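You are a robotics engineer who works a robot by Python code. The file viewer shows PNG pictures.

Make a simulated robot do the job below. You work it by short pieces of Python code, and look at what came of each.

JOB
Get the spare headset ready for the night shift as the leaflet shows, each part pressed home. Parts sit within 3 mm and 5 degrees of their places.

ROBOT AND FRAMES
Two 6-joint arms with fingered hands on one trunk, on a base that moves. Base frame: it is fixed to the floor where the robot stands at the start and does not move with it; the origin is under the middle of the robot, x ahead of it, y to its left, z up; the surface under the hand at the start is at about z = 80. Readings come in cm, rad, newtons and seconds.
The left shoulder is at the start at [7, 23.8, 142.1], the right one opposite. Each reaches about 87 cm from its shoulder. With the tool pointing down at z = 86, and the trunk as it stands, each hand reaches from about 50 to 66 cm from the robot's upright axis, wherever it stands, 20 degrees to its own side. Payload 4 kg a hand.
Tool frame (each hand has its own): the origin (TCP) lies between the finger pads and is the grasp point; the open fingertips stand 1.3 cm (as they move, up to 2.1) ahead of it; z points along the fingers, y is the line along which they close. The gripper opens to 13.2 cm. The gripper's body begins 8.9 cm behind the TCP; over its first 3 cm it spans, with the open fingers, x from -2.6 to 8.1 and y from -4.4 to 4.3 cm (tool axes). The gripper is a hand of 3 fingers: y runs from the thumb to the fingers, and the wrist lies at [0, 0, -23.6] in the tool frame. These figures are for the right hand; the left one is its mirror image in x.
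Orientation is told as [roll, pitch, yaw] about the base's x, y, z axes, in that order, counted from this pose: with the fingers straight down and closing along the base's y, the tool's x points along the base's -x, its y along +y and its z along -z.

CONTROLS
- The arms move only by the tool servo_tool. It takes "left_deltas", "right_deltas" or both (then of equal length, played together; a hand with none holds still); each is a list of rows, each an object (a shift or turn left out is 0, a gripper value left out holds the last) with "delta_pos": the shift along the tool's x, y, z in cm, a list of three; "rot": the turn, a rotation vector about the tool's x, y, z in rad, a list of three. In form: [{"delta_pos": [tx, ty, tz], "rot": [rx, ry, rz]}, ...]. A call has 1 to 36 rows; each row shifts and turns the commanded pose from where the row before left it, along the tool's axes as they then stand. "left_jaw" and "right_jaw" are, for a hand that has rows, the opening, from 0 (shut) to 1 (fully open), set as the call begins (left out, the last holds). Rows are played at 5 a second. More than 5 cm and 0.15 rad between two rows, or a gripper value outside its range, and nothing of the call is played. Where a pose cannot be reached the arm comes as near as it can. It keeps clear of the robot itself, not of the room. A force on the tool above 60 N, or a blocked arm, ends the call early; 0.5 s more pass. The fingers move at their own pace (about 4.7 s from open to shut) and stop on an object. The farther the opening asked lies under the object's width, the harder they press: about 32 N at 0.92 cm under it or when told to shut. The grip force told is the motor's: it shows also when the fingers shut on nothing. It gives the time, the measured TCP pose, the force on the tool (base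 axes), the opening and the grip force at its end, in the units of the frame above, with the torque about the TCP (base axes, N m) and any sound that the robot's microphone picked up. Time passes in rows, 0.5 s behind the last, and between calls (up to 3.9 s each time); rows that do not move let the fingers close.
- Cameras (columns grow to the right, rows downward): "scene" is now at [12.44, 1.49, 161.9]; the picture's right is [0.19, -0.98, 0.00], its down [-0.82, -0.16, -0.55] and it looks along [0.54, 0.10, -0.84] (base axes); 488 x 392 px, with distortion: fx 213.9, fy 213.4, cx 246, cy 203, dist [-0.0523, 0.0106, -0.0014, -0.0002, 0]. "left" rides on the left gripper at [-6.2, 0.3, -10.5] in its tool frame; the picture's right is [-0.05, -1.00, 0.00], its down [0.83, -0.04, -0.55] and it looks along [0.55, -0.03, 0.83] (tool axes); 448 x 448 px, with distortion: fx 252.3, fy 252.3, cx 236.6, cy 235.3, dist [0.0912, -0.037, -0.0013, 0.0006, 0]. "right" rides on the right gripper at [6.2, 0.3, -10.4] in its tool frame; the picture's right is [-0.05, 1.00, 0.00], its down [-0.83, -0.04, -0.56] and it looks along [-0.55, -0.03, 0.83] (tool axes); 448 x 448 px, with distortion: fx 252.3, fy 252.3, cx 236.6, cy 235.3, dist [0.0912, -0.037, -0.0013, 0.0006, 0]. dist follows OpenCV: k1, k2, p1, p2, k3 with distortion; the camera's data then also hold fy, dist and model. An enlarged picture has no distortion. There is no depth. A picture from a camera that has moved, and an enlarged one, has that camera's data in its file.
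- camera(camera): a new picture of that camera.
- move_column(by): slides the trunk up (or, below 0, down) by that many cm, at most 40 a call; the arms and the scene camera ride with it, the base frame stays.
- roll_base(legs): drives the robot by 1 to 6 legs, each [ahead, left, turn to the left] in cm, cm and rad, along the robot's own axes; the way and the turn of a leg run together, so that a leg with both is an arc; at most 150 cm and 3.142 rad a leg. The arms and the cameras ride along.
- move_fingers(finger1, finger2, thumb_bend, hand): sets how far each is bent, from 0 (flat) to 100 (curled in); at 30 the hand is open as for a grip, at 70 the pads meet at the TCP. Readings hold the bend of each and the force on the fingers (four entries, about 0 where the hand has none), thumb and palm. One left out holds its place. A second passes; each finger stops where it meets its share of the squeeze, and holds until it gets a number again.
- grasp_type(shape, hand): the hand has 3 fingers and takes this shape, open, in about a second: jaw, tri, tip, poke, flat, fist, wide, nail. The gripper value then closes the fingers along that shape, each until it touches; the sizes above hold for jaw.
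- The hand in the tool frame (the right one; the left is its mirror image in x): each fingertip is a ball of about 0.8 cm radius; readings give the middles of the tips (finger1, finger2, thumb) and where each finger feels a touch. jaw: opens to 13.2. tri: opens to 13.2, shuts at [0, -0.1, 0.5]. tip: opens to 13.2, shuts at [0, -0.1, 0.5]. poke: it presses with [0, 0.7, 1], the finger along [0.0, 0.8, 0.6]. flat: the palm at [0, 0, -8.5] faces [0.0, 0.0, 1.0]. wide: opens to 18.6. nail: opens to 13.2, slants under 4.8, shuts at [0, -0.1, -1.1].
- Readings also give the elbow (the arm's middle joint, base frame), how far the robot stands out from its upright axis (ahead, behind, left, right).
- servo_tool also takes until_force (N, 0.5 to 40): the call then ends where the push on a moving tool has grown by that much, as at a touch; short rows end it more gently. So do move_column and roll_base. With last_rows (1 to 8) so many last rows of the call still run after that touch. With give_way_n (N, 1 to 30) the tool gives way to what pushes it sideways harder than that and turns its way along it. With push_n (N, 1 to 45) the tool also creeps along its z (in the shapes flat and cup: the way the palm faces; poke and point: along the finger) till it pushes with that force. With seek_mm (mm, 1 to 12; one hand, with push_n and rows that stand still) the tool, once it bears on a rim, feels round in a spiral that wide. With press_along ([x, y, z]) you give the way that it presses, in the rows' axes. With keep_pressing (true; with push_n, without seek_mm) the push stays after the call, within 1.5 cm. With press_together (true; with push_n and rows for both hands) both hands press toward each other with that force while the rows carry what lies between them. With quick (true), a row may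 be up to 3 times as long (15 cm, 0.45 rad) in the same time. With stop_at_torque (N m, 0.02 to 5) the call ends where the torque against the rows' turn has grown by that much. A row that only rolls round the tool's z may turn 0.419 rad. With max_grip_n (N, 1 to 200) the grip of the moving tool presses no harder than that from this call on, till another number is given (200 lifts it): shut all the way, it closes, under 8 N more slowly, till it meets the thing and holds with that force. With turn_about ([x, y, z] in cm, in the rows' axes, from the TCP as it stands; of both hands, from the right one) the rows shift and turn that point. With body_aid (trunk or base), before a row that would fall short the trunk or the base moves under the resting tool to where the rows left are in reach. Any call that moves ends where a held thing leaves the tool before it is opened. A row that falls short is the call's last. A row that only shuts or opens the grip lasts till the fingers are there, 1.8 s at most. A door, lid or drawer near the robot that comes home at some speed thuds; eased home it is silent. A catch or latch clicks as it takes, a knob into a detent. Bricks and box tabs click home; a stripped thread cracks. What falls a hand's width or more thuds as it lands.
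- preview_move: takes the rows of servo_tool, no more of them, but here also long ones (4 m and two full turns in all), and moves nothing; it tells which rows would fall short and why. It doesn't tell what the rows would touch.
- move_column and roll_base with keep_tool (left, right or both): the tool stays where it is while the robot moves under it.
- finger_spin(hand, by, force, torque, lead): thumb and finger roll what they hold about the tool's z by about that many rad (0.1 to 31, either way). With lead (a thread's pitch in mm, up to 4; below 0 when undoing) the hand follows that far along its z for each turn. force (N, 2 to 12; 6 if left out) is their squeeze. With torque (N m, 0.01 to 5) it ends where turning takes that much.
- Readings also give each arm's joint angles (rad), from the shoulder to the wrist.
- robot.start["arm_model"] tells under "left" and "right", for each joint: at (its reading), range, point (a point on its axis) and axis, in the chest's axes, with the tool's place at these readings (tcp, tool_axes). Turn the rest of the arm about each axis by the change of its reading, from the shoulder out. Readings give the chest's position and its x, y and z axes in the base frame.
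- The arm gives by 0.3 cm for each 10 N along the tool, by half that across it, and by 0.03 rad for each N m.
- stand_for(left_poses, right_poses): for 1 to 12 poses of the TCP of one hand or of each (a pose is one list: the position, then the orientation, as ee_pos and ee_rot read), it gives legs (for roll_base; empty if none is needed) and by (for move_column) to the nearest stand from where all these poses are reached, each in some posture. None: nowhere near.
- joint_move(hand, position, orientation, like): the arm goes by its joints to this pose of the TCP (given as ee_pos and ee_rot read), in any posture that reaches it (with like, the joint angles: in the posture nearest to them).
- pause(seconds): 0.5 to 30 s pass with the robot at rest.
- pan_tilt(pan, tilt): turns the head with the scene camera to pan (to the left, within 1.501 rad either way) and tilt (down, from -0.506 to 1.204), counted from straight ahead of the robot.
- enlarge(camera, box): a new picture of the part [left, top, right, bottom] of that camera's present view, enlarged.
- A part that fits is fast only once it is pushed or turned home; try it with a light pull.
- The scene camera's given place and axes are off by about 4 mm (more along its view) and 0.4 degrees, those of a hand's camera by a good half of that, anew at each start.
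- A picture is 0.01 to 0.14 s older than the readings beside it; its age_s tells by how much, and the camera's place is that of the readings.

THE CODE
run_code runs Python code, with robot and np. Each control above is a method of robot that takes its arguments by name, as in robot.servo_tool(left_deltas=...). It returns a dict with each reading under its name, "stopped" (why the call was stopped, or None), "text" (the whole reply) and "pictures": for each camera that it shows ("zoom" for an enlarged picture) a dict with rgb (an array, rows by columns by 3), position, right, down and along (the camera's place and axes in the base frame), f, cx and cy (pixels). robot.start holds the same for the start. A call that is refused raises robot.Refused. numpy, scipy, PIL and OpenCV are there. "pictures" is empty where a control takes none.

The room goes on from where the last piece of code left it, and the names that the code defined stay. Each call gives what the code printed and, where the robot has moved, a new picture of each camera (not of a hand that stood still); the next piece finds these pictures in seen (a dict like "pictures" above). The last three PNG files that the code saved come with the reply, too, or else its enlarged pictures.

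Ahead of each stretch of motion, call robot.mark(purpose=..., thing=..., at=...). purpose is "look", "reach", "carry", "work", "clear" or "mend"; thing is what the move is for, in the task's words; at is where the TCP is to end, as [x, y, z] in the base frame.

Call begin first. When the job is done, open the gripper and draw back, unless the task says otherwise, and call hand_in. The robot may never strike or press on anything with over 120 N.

Request:
begin()

```text
The code runs in /workdir/runs/start0.
time_s: 0.0
left_ee_pos: [45.86, 38.93, 104.25]
left_ee_rot: [-0.002, 0.002, -0.001]
left_wrist_force: [-0.2, -0.3, 0.2]
left_moment: [0.01, 0.01, 0.02]
left_finger_gap: 13.19
left_grip_force: 0.1
left_shape: jaw
left_bend: [30.0, 30.0, 30.0]
left_finger forces: [0.1, 0.1, 0.0, 0.0, 0.1, 0.0]
left_fingertips: [[-1.23, 7.42, 0.49], [1.15, 7.34, 0.46], [-0.01, -7.51, 0.38]]
left_joint angles: [0.234, 0.59, 0.0, 1.82, 0.641, -2.007, 1.723]
left_elbow: [16.22, 41.6, 117.08]
right_ee_pos: [61.21, -10.72, 104.21]
right_ee_rot: [-0.001, 0.002, 0.0]
right_wrist_force: [-0.2, -0.1, -0.6]
right_moment: [0.0, -0.02, 0.0]
right_finger_gap: 13.21
right_grip_force: 0.0
right_shape: jaw
right_bend: [30.0, 30.0, 30.0]
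right_finger forces: [0.0, 0.1, 0.0, 0.0, 0.0, 0.0]
right_fingertips: [[1.12, 7.33, 0.46], [-1.16, 7.42, 0.49], [0.0, -7.5, 0.41]]
right_joint angles: [0.744, -0.271, 0.0, 1.117, -0.206, -1.871, -1.447]
right_elbow: [30.16, -15.11, 121.5]
trunk travel left (down, up): [-86.6, 7.4]
robot x, y, heading: [-0.26, 0.22, 0.004]
stands out: [65.3, 23.5, 48.7, 30.4]
chest position: [0.41, 0.16, 142.02]
chest axes: [[1.0, 0.0, -0.0028], [0.0, 1.0, -0.0011], [0.0028, 0.0011, 1.0]]
head pan, tilt: [0.187, 0.988]
at 0 s; pictures: scene, right, left
```

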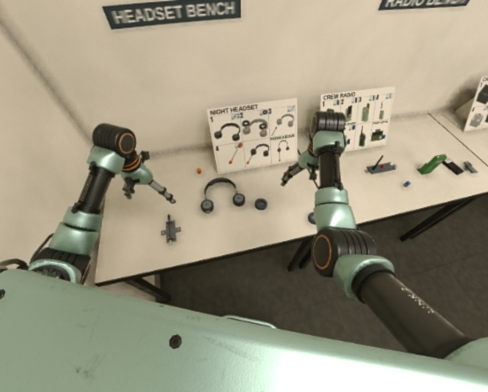

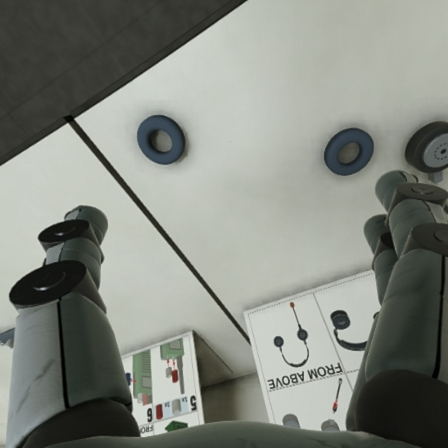

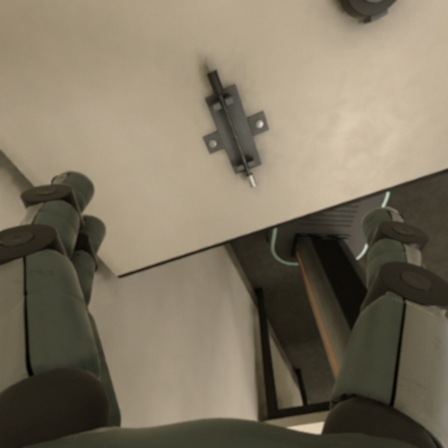

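```python
from PIL import Image
import cv2, json
def save(p,name,scale=1):
    im=Image.fromarray(np.asarray(p['rgb'] if isinstance(p,dict) else p).astype(np.uint8))
    if scale!=1: im=im.resize((int(im.width*scale),int(im.height*scale)),Image.LANCZOS)
    im.save(name)
r=robot.enlarge(camera='scene',box=[200,90,310,180]); z=r['pictures']['zoom']; print(r['text']); print({k:v for k,v in z.items() if k!='rgb'}, z['rgb'].shape)
save(z,'leaf.png',2)
r=robot.enlarge(camera='scene',box=[150,150,290,260]); save(r['pictures']['zoom'],'parts.png',2)
print(robot.start.keys())
print(robot.start['arm_model'])
print({k:v for k,v in robot.start['pictures']['scene'].items() if k!='rgb'})
```

```text
4.26 times; it has an f, cx and cy of its own
{'position': array([ 12.44,   1.49, 161.9 ]), 'right': array([ 1.856e-01, -9.826e-01,  5.000e-04]), 'down': array([-0.8217, -0.1555, -0.5483]), 'along': array([ 0.5388,  0.1013, -0.8363]), 'f': 910.7, 'cx': 204.7, 'cy': 489.9, 'age_s': 0.102} (392, 488, 3)
dict_keys(['stopped', 'text', 'time_s', 'left_ee_pos', 'left_ee_rot', 'left_wrist_force', 'left_moment', 'left_finger_gap', 'left_grip_force', 'left_shape', 'left_bend', 'left_finger forces', 'left_fingertips', 'left_joint angles', 'left_elbow', 'right_ee_pos', 'right_ee_rot', 'right_wrist_force', 'right_moment', 'right_finger_gap', 'right_grip_force', 'right_shape', 'right_bend', 'right_finger forces', 'right_fingertips', 'right_joint angles', 'right_elbow', 'trunk travel left (down, up)', 'robot x, y, heading', 'stands out', 'chest position', 'chest axes', 'head pan, tilt', 'pictures', 'arm_model'])
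{'left': {'at': [0.23405, 0.58975, 0.0, 1.82073, 0.64019, -2.00783, 1.72299], 'range': [[-1.15192, 2.96706], [-0.40143, 2.56563], [0.0, 0.0], [0.03491, 2.51327], [-2.86234, 2.86234], [-2.00713, 2.00713], [-3.00197, 3.00197]], 'point': [[6.6, 16.64, 0.08], [6.6, 23.62, 0.09], [8.48, 28.97, -7.68], [15.76, 41.47, -25.09], [26.07, 41.69, -22.94], [45.24, 38.73, -13.78], [45.26, 38.74, -19.28]], 'axis': [[0.0, -1.0, -0.0011], [0.9721, -0.0002, 0.2347], [0.0, 0.0, 0.0], [0.1305, -0.8305, -0.5415], [-0.8936, 0.138, -0.427], [-0.1518, -0.9884, -0.0017], [-0.0045, -0.0011, 1.0]], 'slides': [False, False, False, False, False, False, False], 'tcp': [45.34, 38.76, -37.42], 'tool_axes': [[-1.0, 0.0003, -0.0045], [0.0002, 1.0, 0.0011], [0.0045, 0.0011, -1.0]]}, 'right': {'at': [0.74368, -0.26965, 0.0, 1.11666, -0.20665, -1.87082, -1.44758], 'range': [[-1.15192, 2.96706], [-0.40143, 2.56563], [0.0, 0.0], [0.03491, 2.51327], [-2.86234, 2.86234], [-2.00713, 2.00713], [-3.00197, 3.00197]], 'point': [[6.6, -16.94, 0.04], [6.6, -23.92, 0.04], [12.89, -21.35, -6.76], [29.78, -15.35, -20.6], [40.13, -13.46, -20.36], [60.44, -10.96, -13.93], [60.47, -10.95, -19.43]], 'axis': [[0.0, -1.0, -0.0011], [-0.734, 0.0007, -0.6791], [0.0, 0.0, 0.0], [0.181, -0.9636, -0.1966], [0.9468, 0.1166, 0.3], [0.1225, -0.9925, -0.0009], [0.0045, 0.0015, -1.0]], 'slides': [False, False, False, False, False, False, False], 'tcp': [60.55, -10.92, -37.56], 'tool_axes': [[-1.0, 0.0003, -0.0045], [0.0003, 1.0, 0.0015], [0.0045, 0.0015, -1.0]]}}
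{'position': array([ 12.44,   1.49, 161.9 ]), 'right': array([ 1.856e-01, -9.826e-01,  5.000e-04]), 'down': array([-0.8217, -0.1555, -0.5483]), 'along': array([ 0.5388,  0.1013, -0.8363]), 'f': 213.9, 'cx': 246.0, 'cy': 203.0, 'fy': 213.4, 'dist': array([-0.0523,  0.0106, -0.0014, -0.0002,  0.    ]), 'model': 'radial', 'age_s': 0.102}
at 0 s; pictures: leaf.png, parts.png
```

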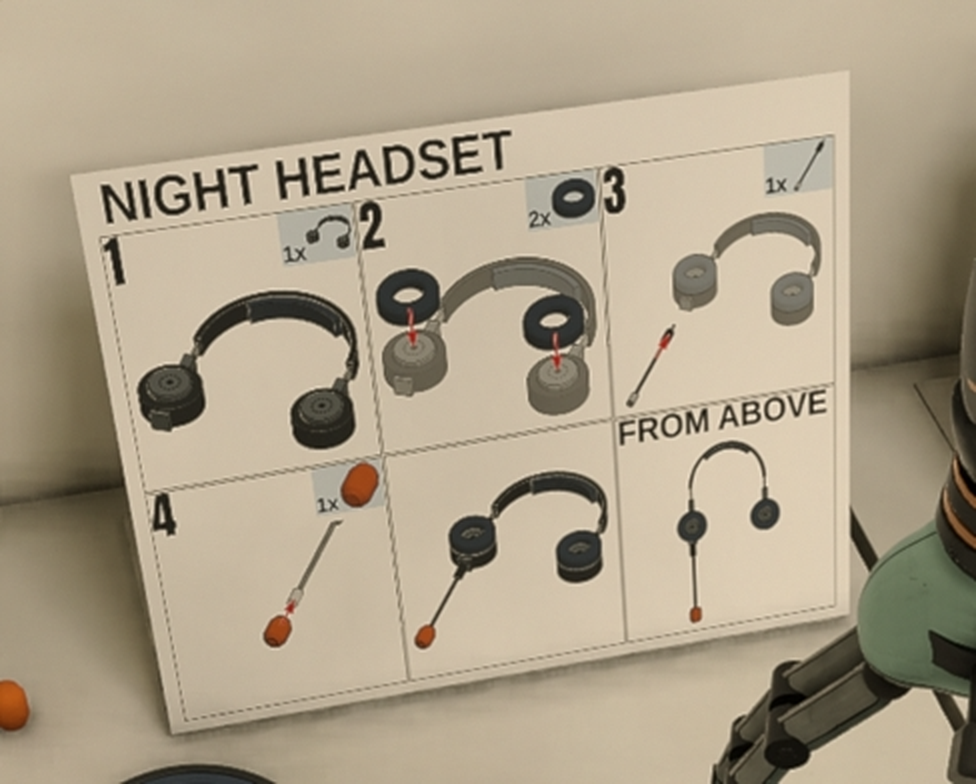

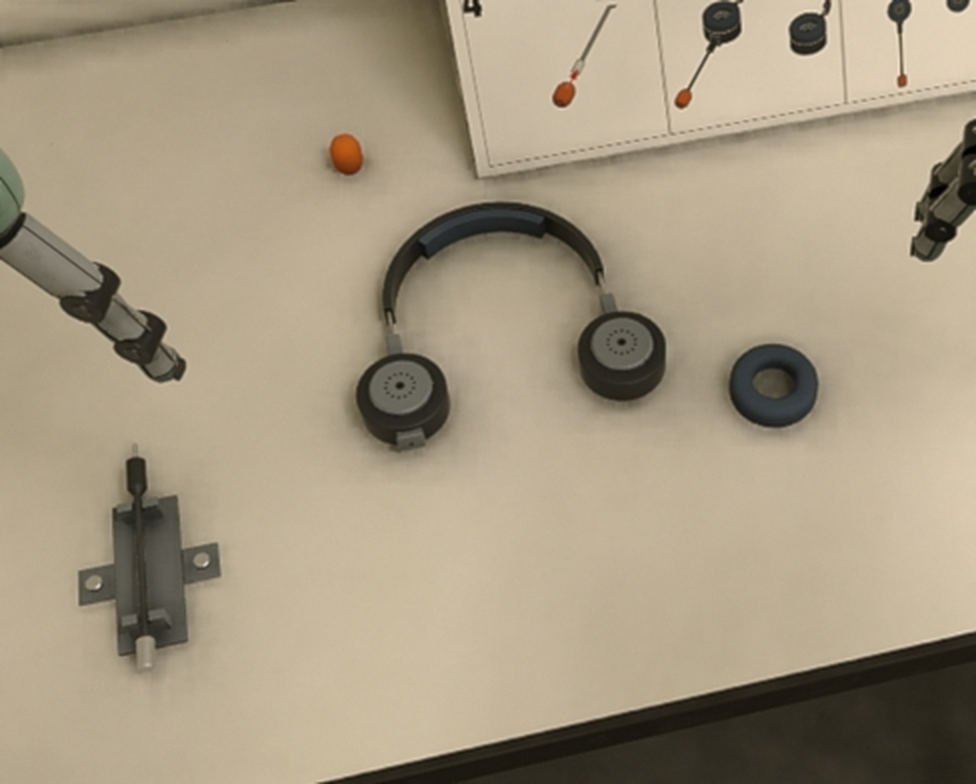

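```python
def zoom(cam,box,name=None,scale=2):
    r=robot.enlarge(camera=cam,box=[int(b) for b in box]); z=r['pictures']['zoom']
    if name: save(z,name,scale)
    return z
zoom('scene',[205,100,275,150],'a.png')
zoom('scene',[240,95,305,150],'b.png')
zoom('scene',[208,130,275,180],'c.png')
```

```text
at 0 s; pictures: a.png, b.png, c.png
```

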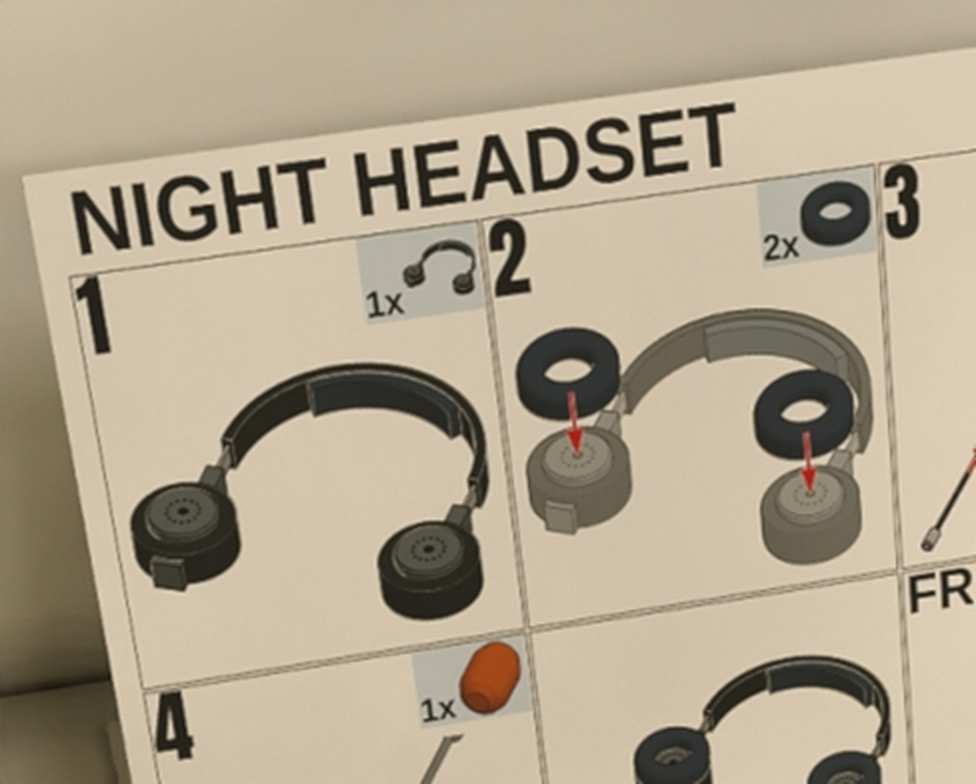

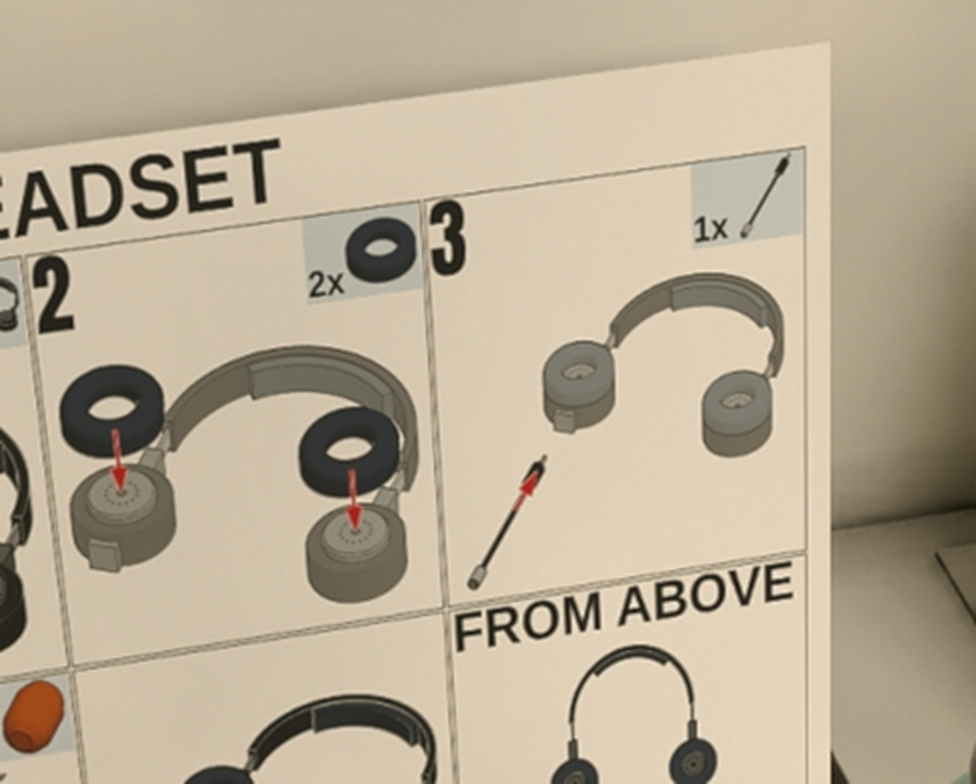

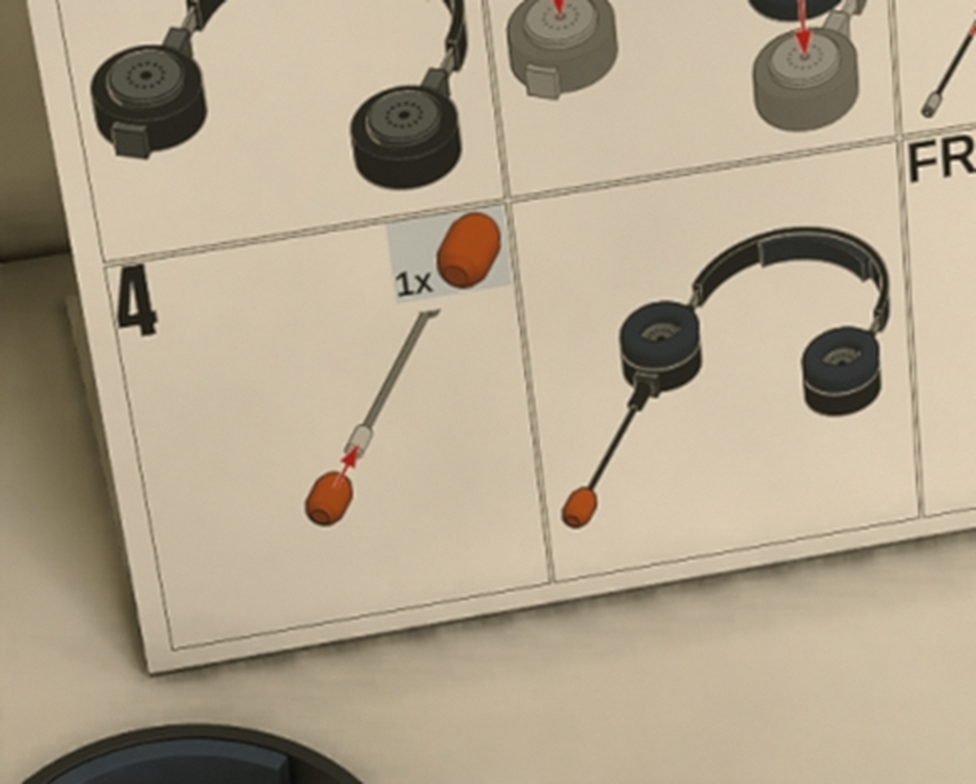

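```python
zS1=zoom('scene',[190,165,270,225],'a.png')
zS2=zoom('scene',[150,200,200,250],'b.png')
zS3=zoom('scene',[180,155,220,185],'c.png')
```

```text
at 0 s; pictures: a.png, b.png, c.png
```

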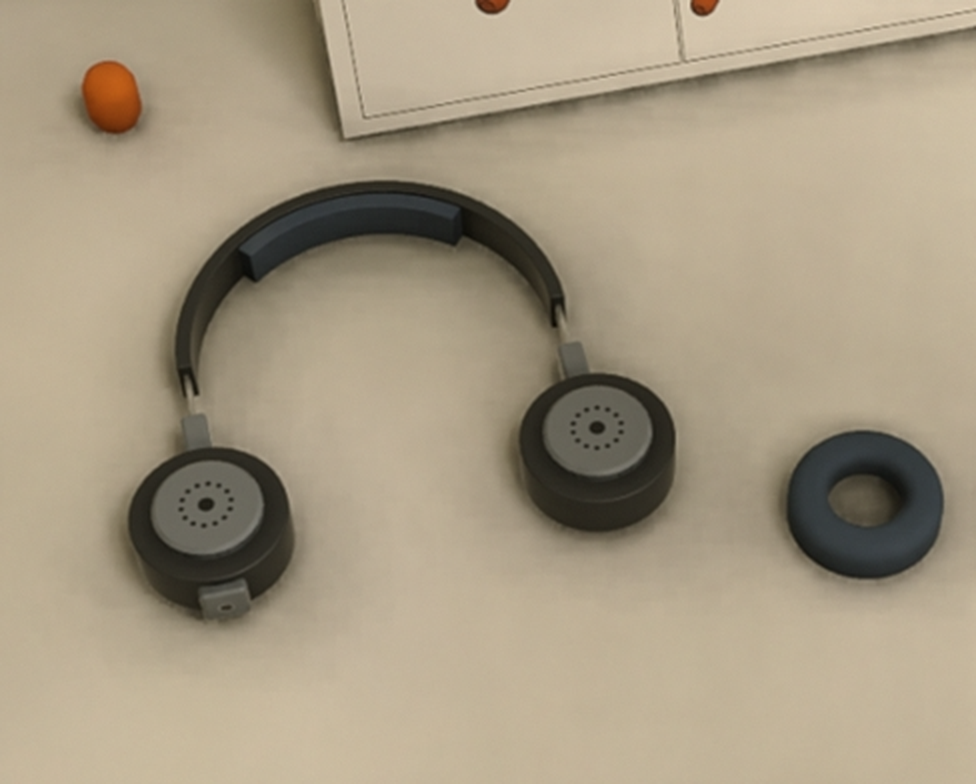

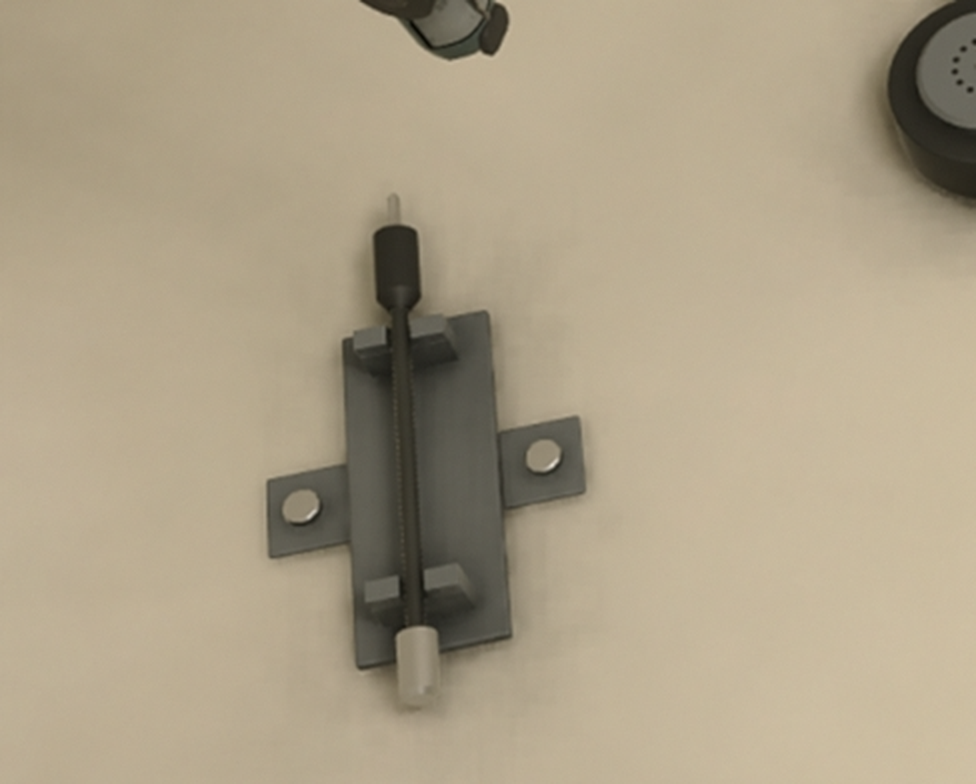

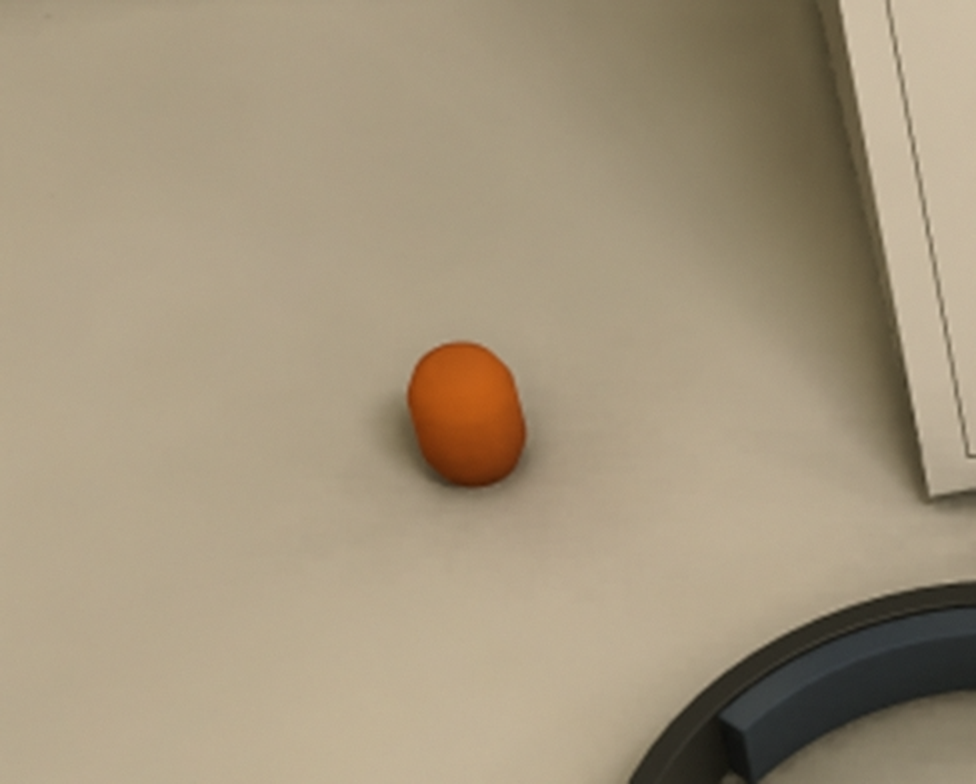

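```python
zL1=zoom('left',[160,50,305,195],'a.png')
zR1=zoom('right',[310,90,448,228],'b.png')
zR2=zoom('right',[120,100,200,180],'c.png')
```

```text
at 0 s; pictures: a.png, b.png, c.png
```

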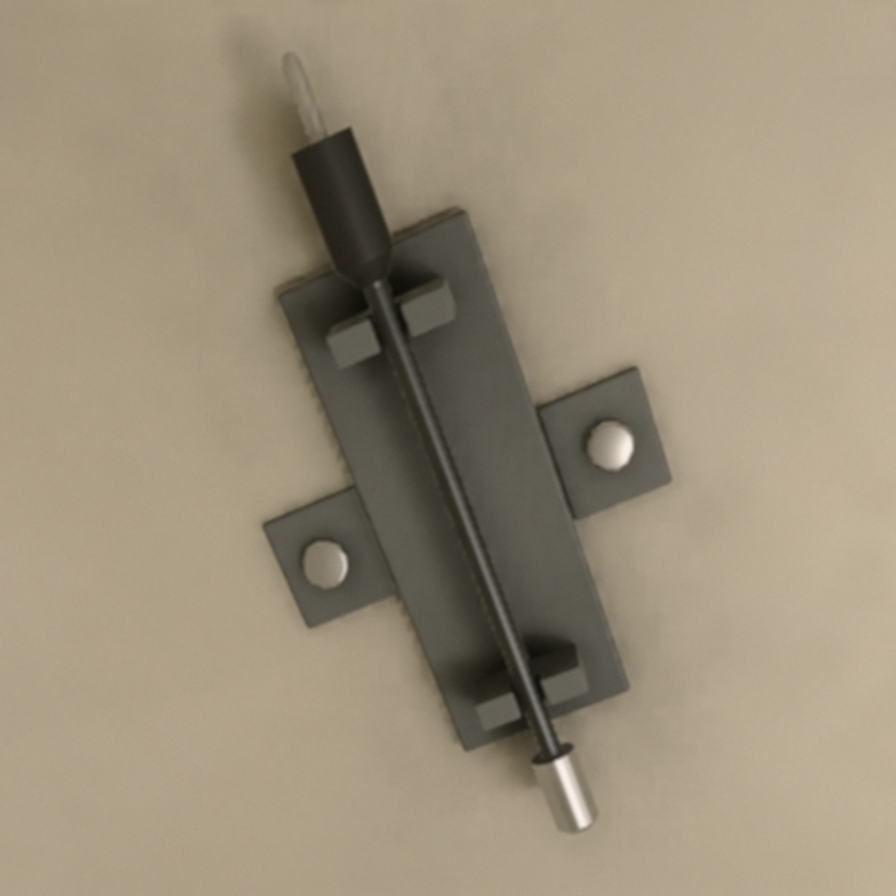

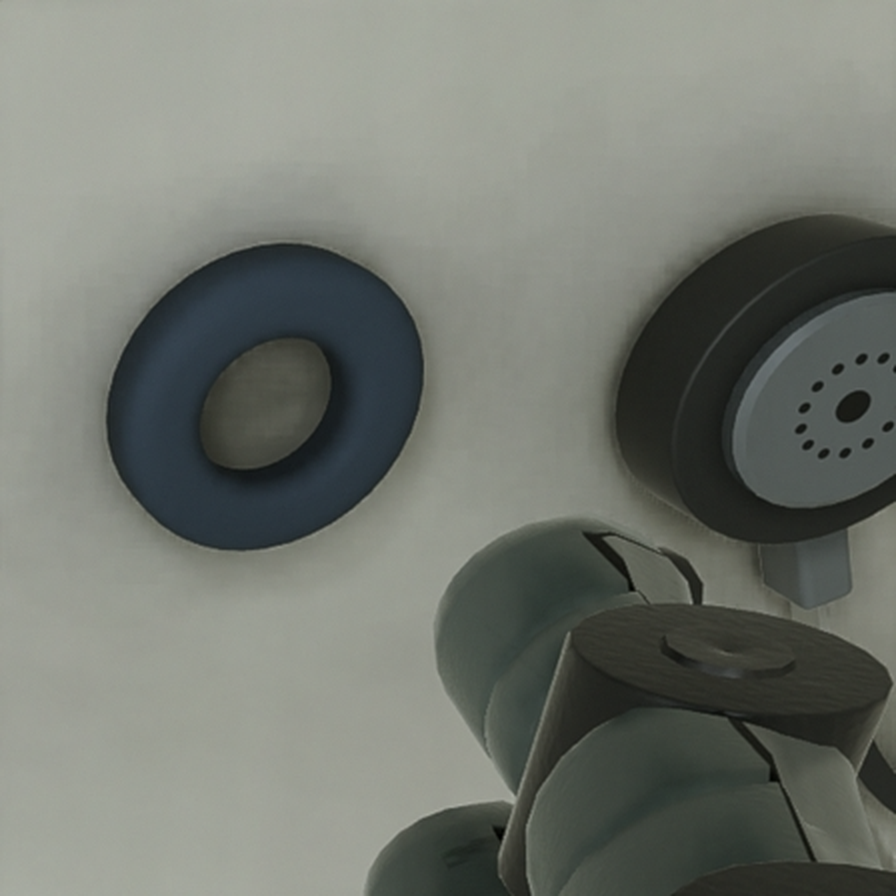

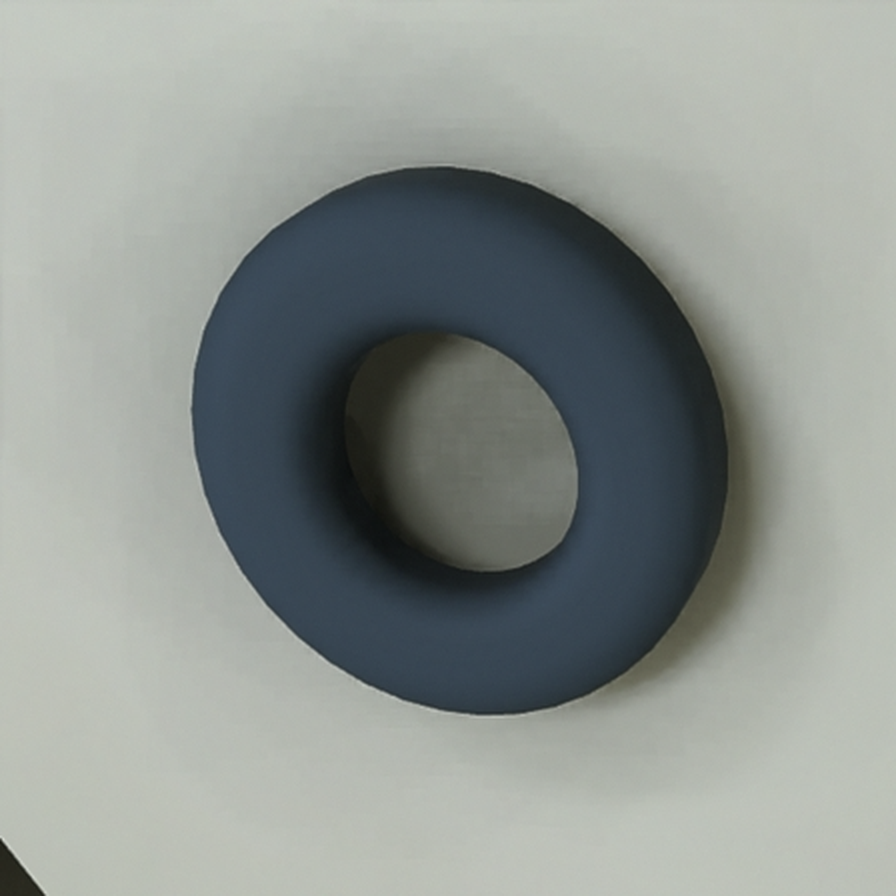

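```python
from scipy.spatial.transform import Rotation as Rot
from scipy.optimize import least_squares
np.set_printoptions(precision=3,suppress=True,linewidth=160)
def axes(p):
    M=np.array([p['right'],p['down'],p['along']],float).T
    U,S,Vt=np.linalg.svd(M); return U@Vt
def ray(p,u,v,s=1):
    if s!=1: u=(u+0.5)/s-0.5; v=(v+0.5)/s-0.5
    fy=p.get('fy',p['f'])
    if 'dist' in p and p['dist'] is not None:
        K=np.array([[p['f'],0,p['cx']],[0,fy,p['cy']],[0,0,1.]])
        x,y=cv2.undistortPoints(np.array([[[u,v]]],float),K,np.array(p['dist'],float))[0,0]
    else: x=(u-p['cx'])/p['f']; y=(v-p['cy'])/fy
    d=axes(p)@np.array([x,y,1.]); return np.array(p['position'],float),d/np.linalg.norm(d)
def onz(p,u,v,z,s=1):
    o,d=ray(p,u,v,s); return o+d*(z-o[2])/d[2]
def proj(p,X,s=1):
    X=np.atleast_2d(np.array(X,float)); c=(X-np.array(p['position']))@axes(p)
    fy=p.get('fy',p['f'])
    if 'dist' in p and p['dist'] is not None:
        K=np.array([[p['f'],0,p['cx']],[0,fy,p['cy']],[0,0,1.]])
        uv=cv2.projectPoints(c,np.zeros(3),np.zeros(3),K,np.array(p['dist'],float))[0][:,0]
    else: uv=np.c_[c[:,0]/c[:,2]*p['f']+p['cx'],c[:,1]/c[:,2]*fy+p['cy']]
    return (uv+0.5)*s-0.5
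def tri(*rays):
    A=np.zeros((3,3));b=np.zeros(3)
    for o,d in rays:
        P=np.eye(3)-np.outer(d,d);A+=P;b+=P@o
    X=np.linalg.solve(A,b)
    return X,[round(float(np.linalg.norm(np.cross(X-o,d))),3) for o,d in rays]
for n,a,b in [('screwL',(301,506),(325,564)),('screwR',(543,455),(610,445)),('tip',(393,195),(290,53)),('plugface',(396,232),(322,141)),('plugback',(400,310),(375,283)),('micstart',(416,632),(552,755)),('micend',(420,695),(580,824)),('corner',(488,311),(466,211)),('corner2',(511,635),(628,688)),('corner3',(358,668),(466,750)),('postL',(370,338),(354,345)),('postR',(428,326),(429,311))]:
    print(n,*tri(ray(zS2,*a,2),ray(zL1,*b,2)))
print('cupR',*tri(ray(zS1,597,428,2),ray(zR1,853,407,2)))
print('cush1',*tri(ray(zS1,865,502,2),ray(zR1,266,400,2)))
for z in (83,83.5,84): print(z,onz(zS1,206,505,z,2),onz(zS1,597,428,z,2))
print('cush2',onz(zR2,461,445,81,2))
print('foam',onz(zS3,467,414,81.5,2))
print('jack',onz(zS1,226,607,81.5,2))
P0=robot.start['pictures']
for uv in [(97,283),(300,243),(105,165),(200,150)]: print(onz(P0['scene'],*uv,80))
zS4=zoom('scene',[195,190,225,220],'a.png')
zL2=zoom('left',[320,0,410,60],'b.png')
zS5=zoom('scene',[265,130,305,170],'c.png')
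```

```text
screwL [43.582 42.191 81.398] [0.31, 0.31]
screwR [46.201 36.456 81.443] [0.224, 0.224]
tip [52.269 42.555 83.258] [0.271, 0.271]
plugface [51.087 41.993 83.364] [0.234, 0.234]
plugback [48.956 41.096 83.048] [0.255, 0.255]
micstart [40.254 37.239 82.754] [0.263, 0.263]
micend [38.684 36.514 82.667] [0.279, 0.279]
corner [50.071 39.492 81.539] [0.221, 0.221]
corner2 [41.232 35.561 81.054] [0.238, 0.238]
corner3 [39.624 39.078 81.052] [0.301, 0.301]
postL [47.94  41.478 83.171] [0.277, 0.277]
postR [48.572 40.107 83.179] [0.249, 0.249]
cupR [65.952 14.786 81.626] [0.288, 0.288]
cush1 [65.96   4.406 79.384] [0.383, 0.383]
83 [59.402 27.912 83.   ] [65.345 14.703 83.   ]
83.5 [59.105 27.744 83.5  ] [65.01 14.62 83.5 ]
84 [58.807 27.577 84.   ] [64.675 14.536 84.   ]
cush2 [ 62.36  -20.353  81.   ]
foam [78.806 37.89  81.5  ]
jack [56.22  26.465 81.5  ]
[19.211 59.813 80.   ]
[ 50.001 -13.984  80.   ]
[74.966 89.465 80.   ]
[94.807 42.743 80.   ]
at 0 s; pictures: a.png, b.png, c.png
```

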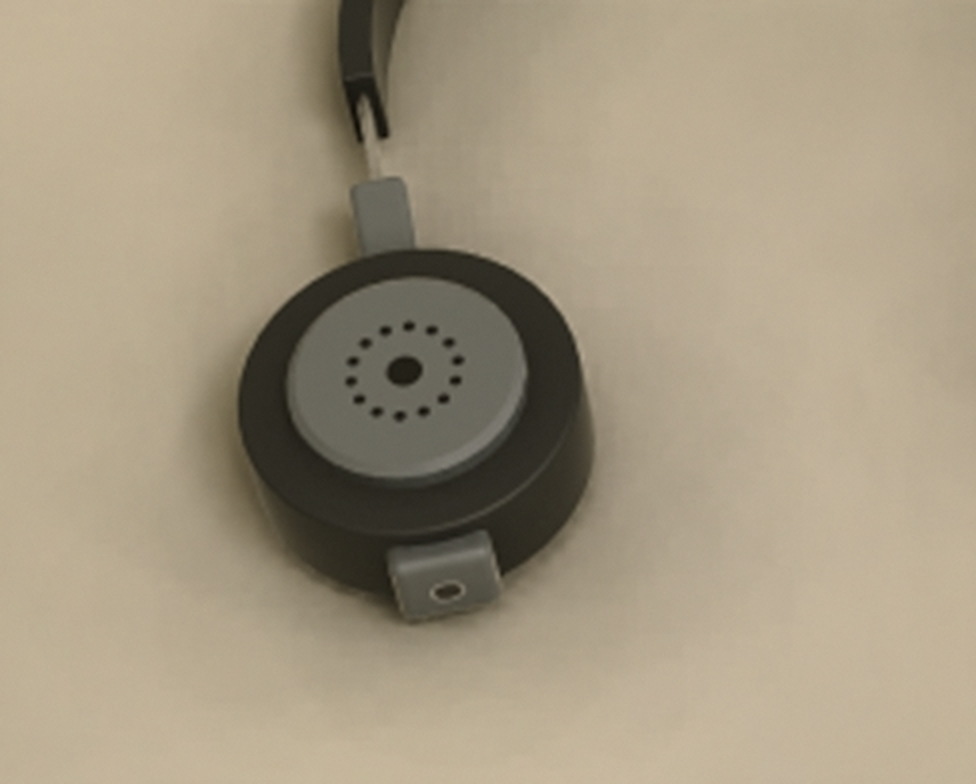

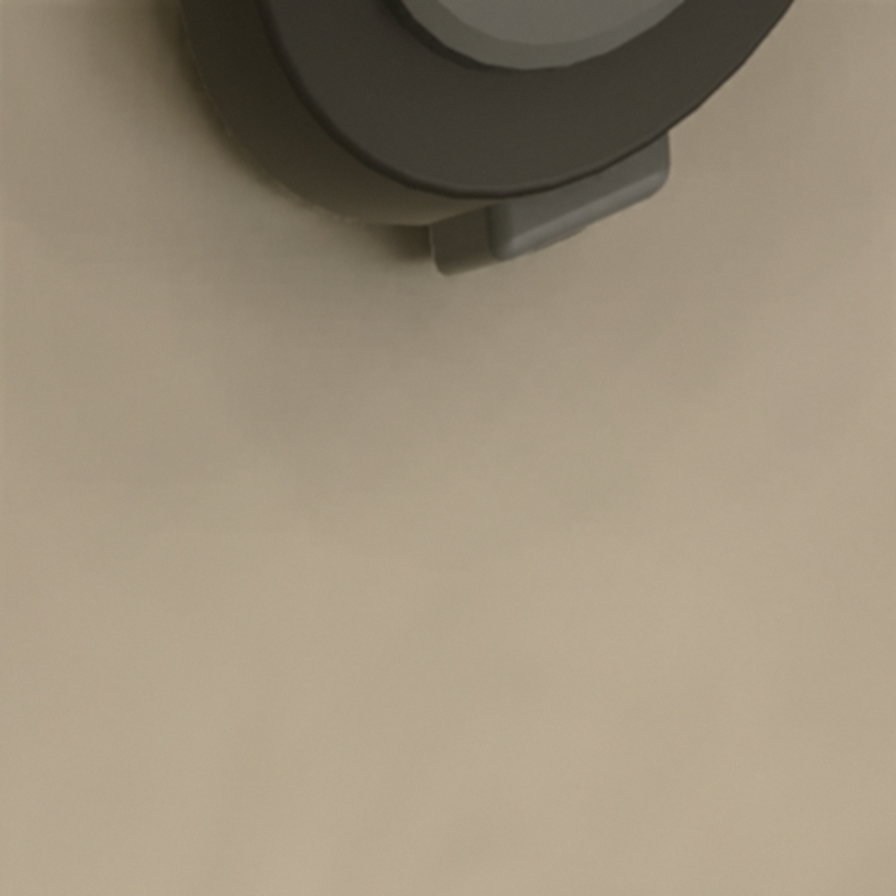

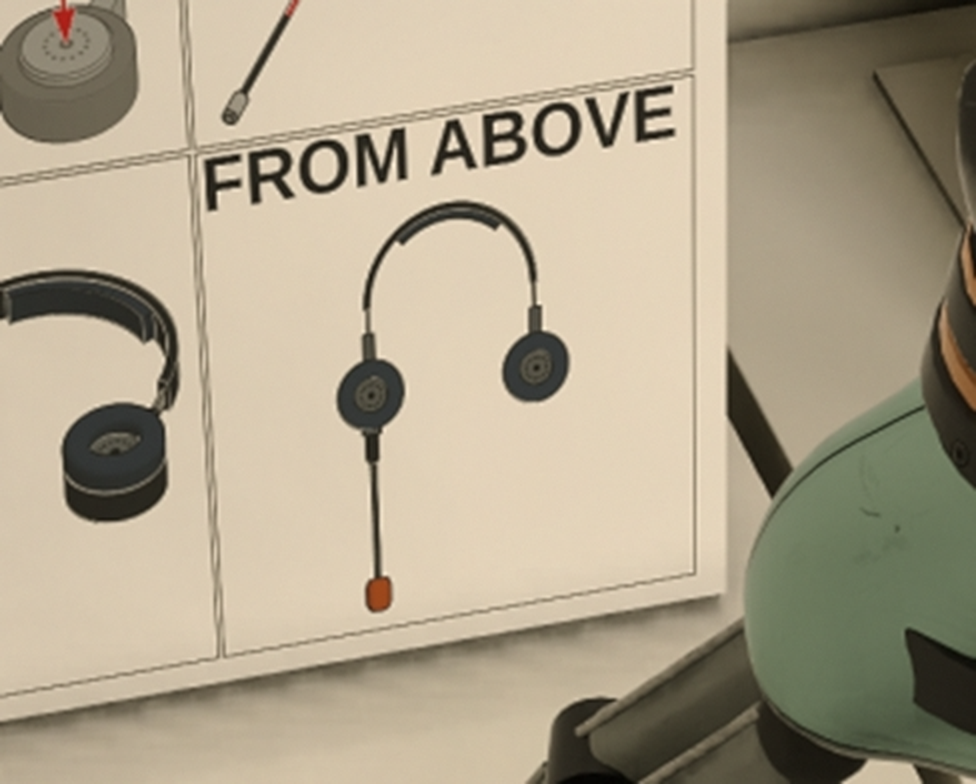

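```python
zL3=zoom('left',[100,170,400,448],'a.png')
zS6=zoom('scene',[0,40,250,320],'b.png')
z=zoom('scene',[188,162,210,180]); a=z['rgb'].astype(float); 
a=np.clip((a-40)*1.5,0,255); save(a,'c.png',2); zF=z
```

```text
at 0 s; pictures: a.png, b.png, c.png
```

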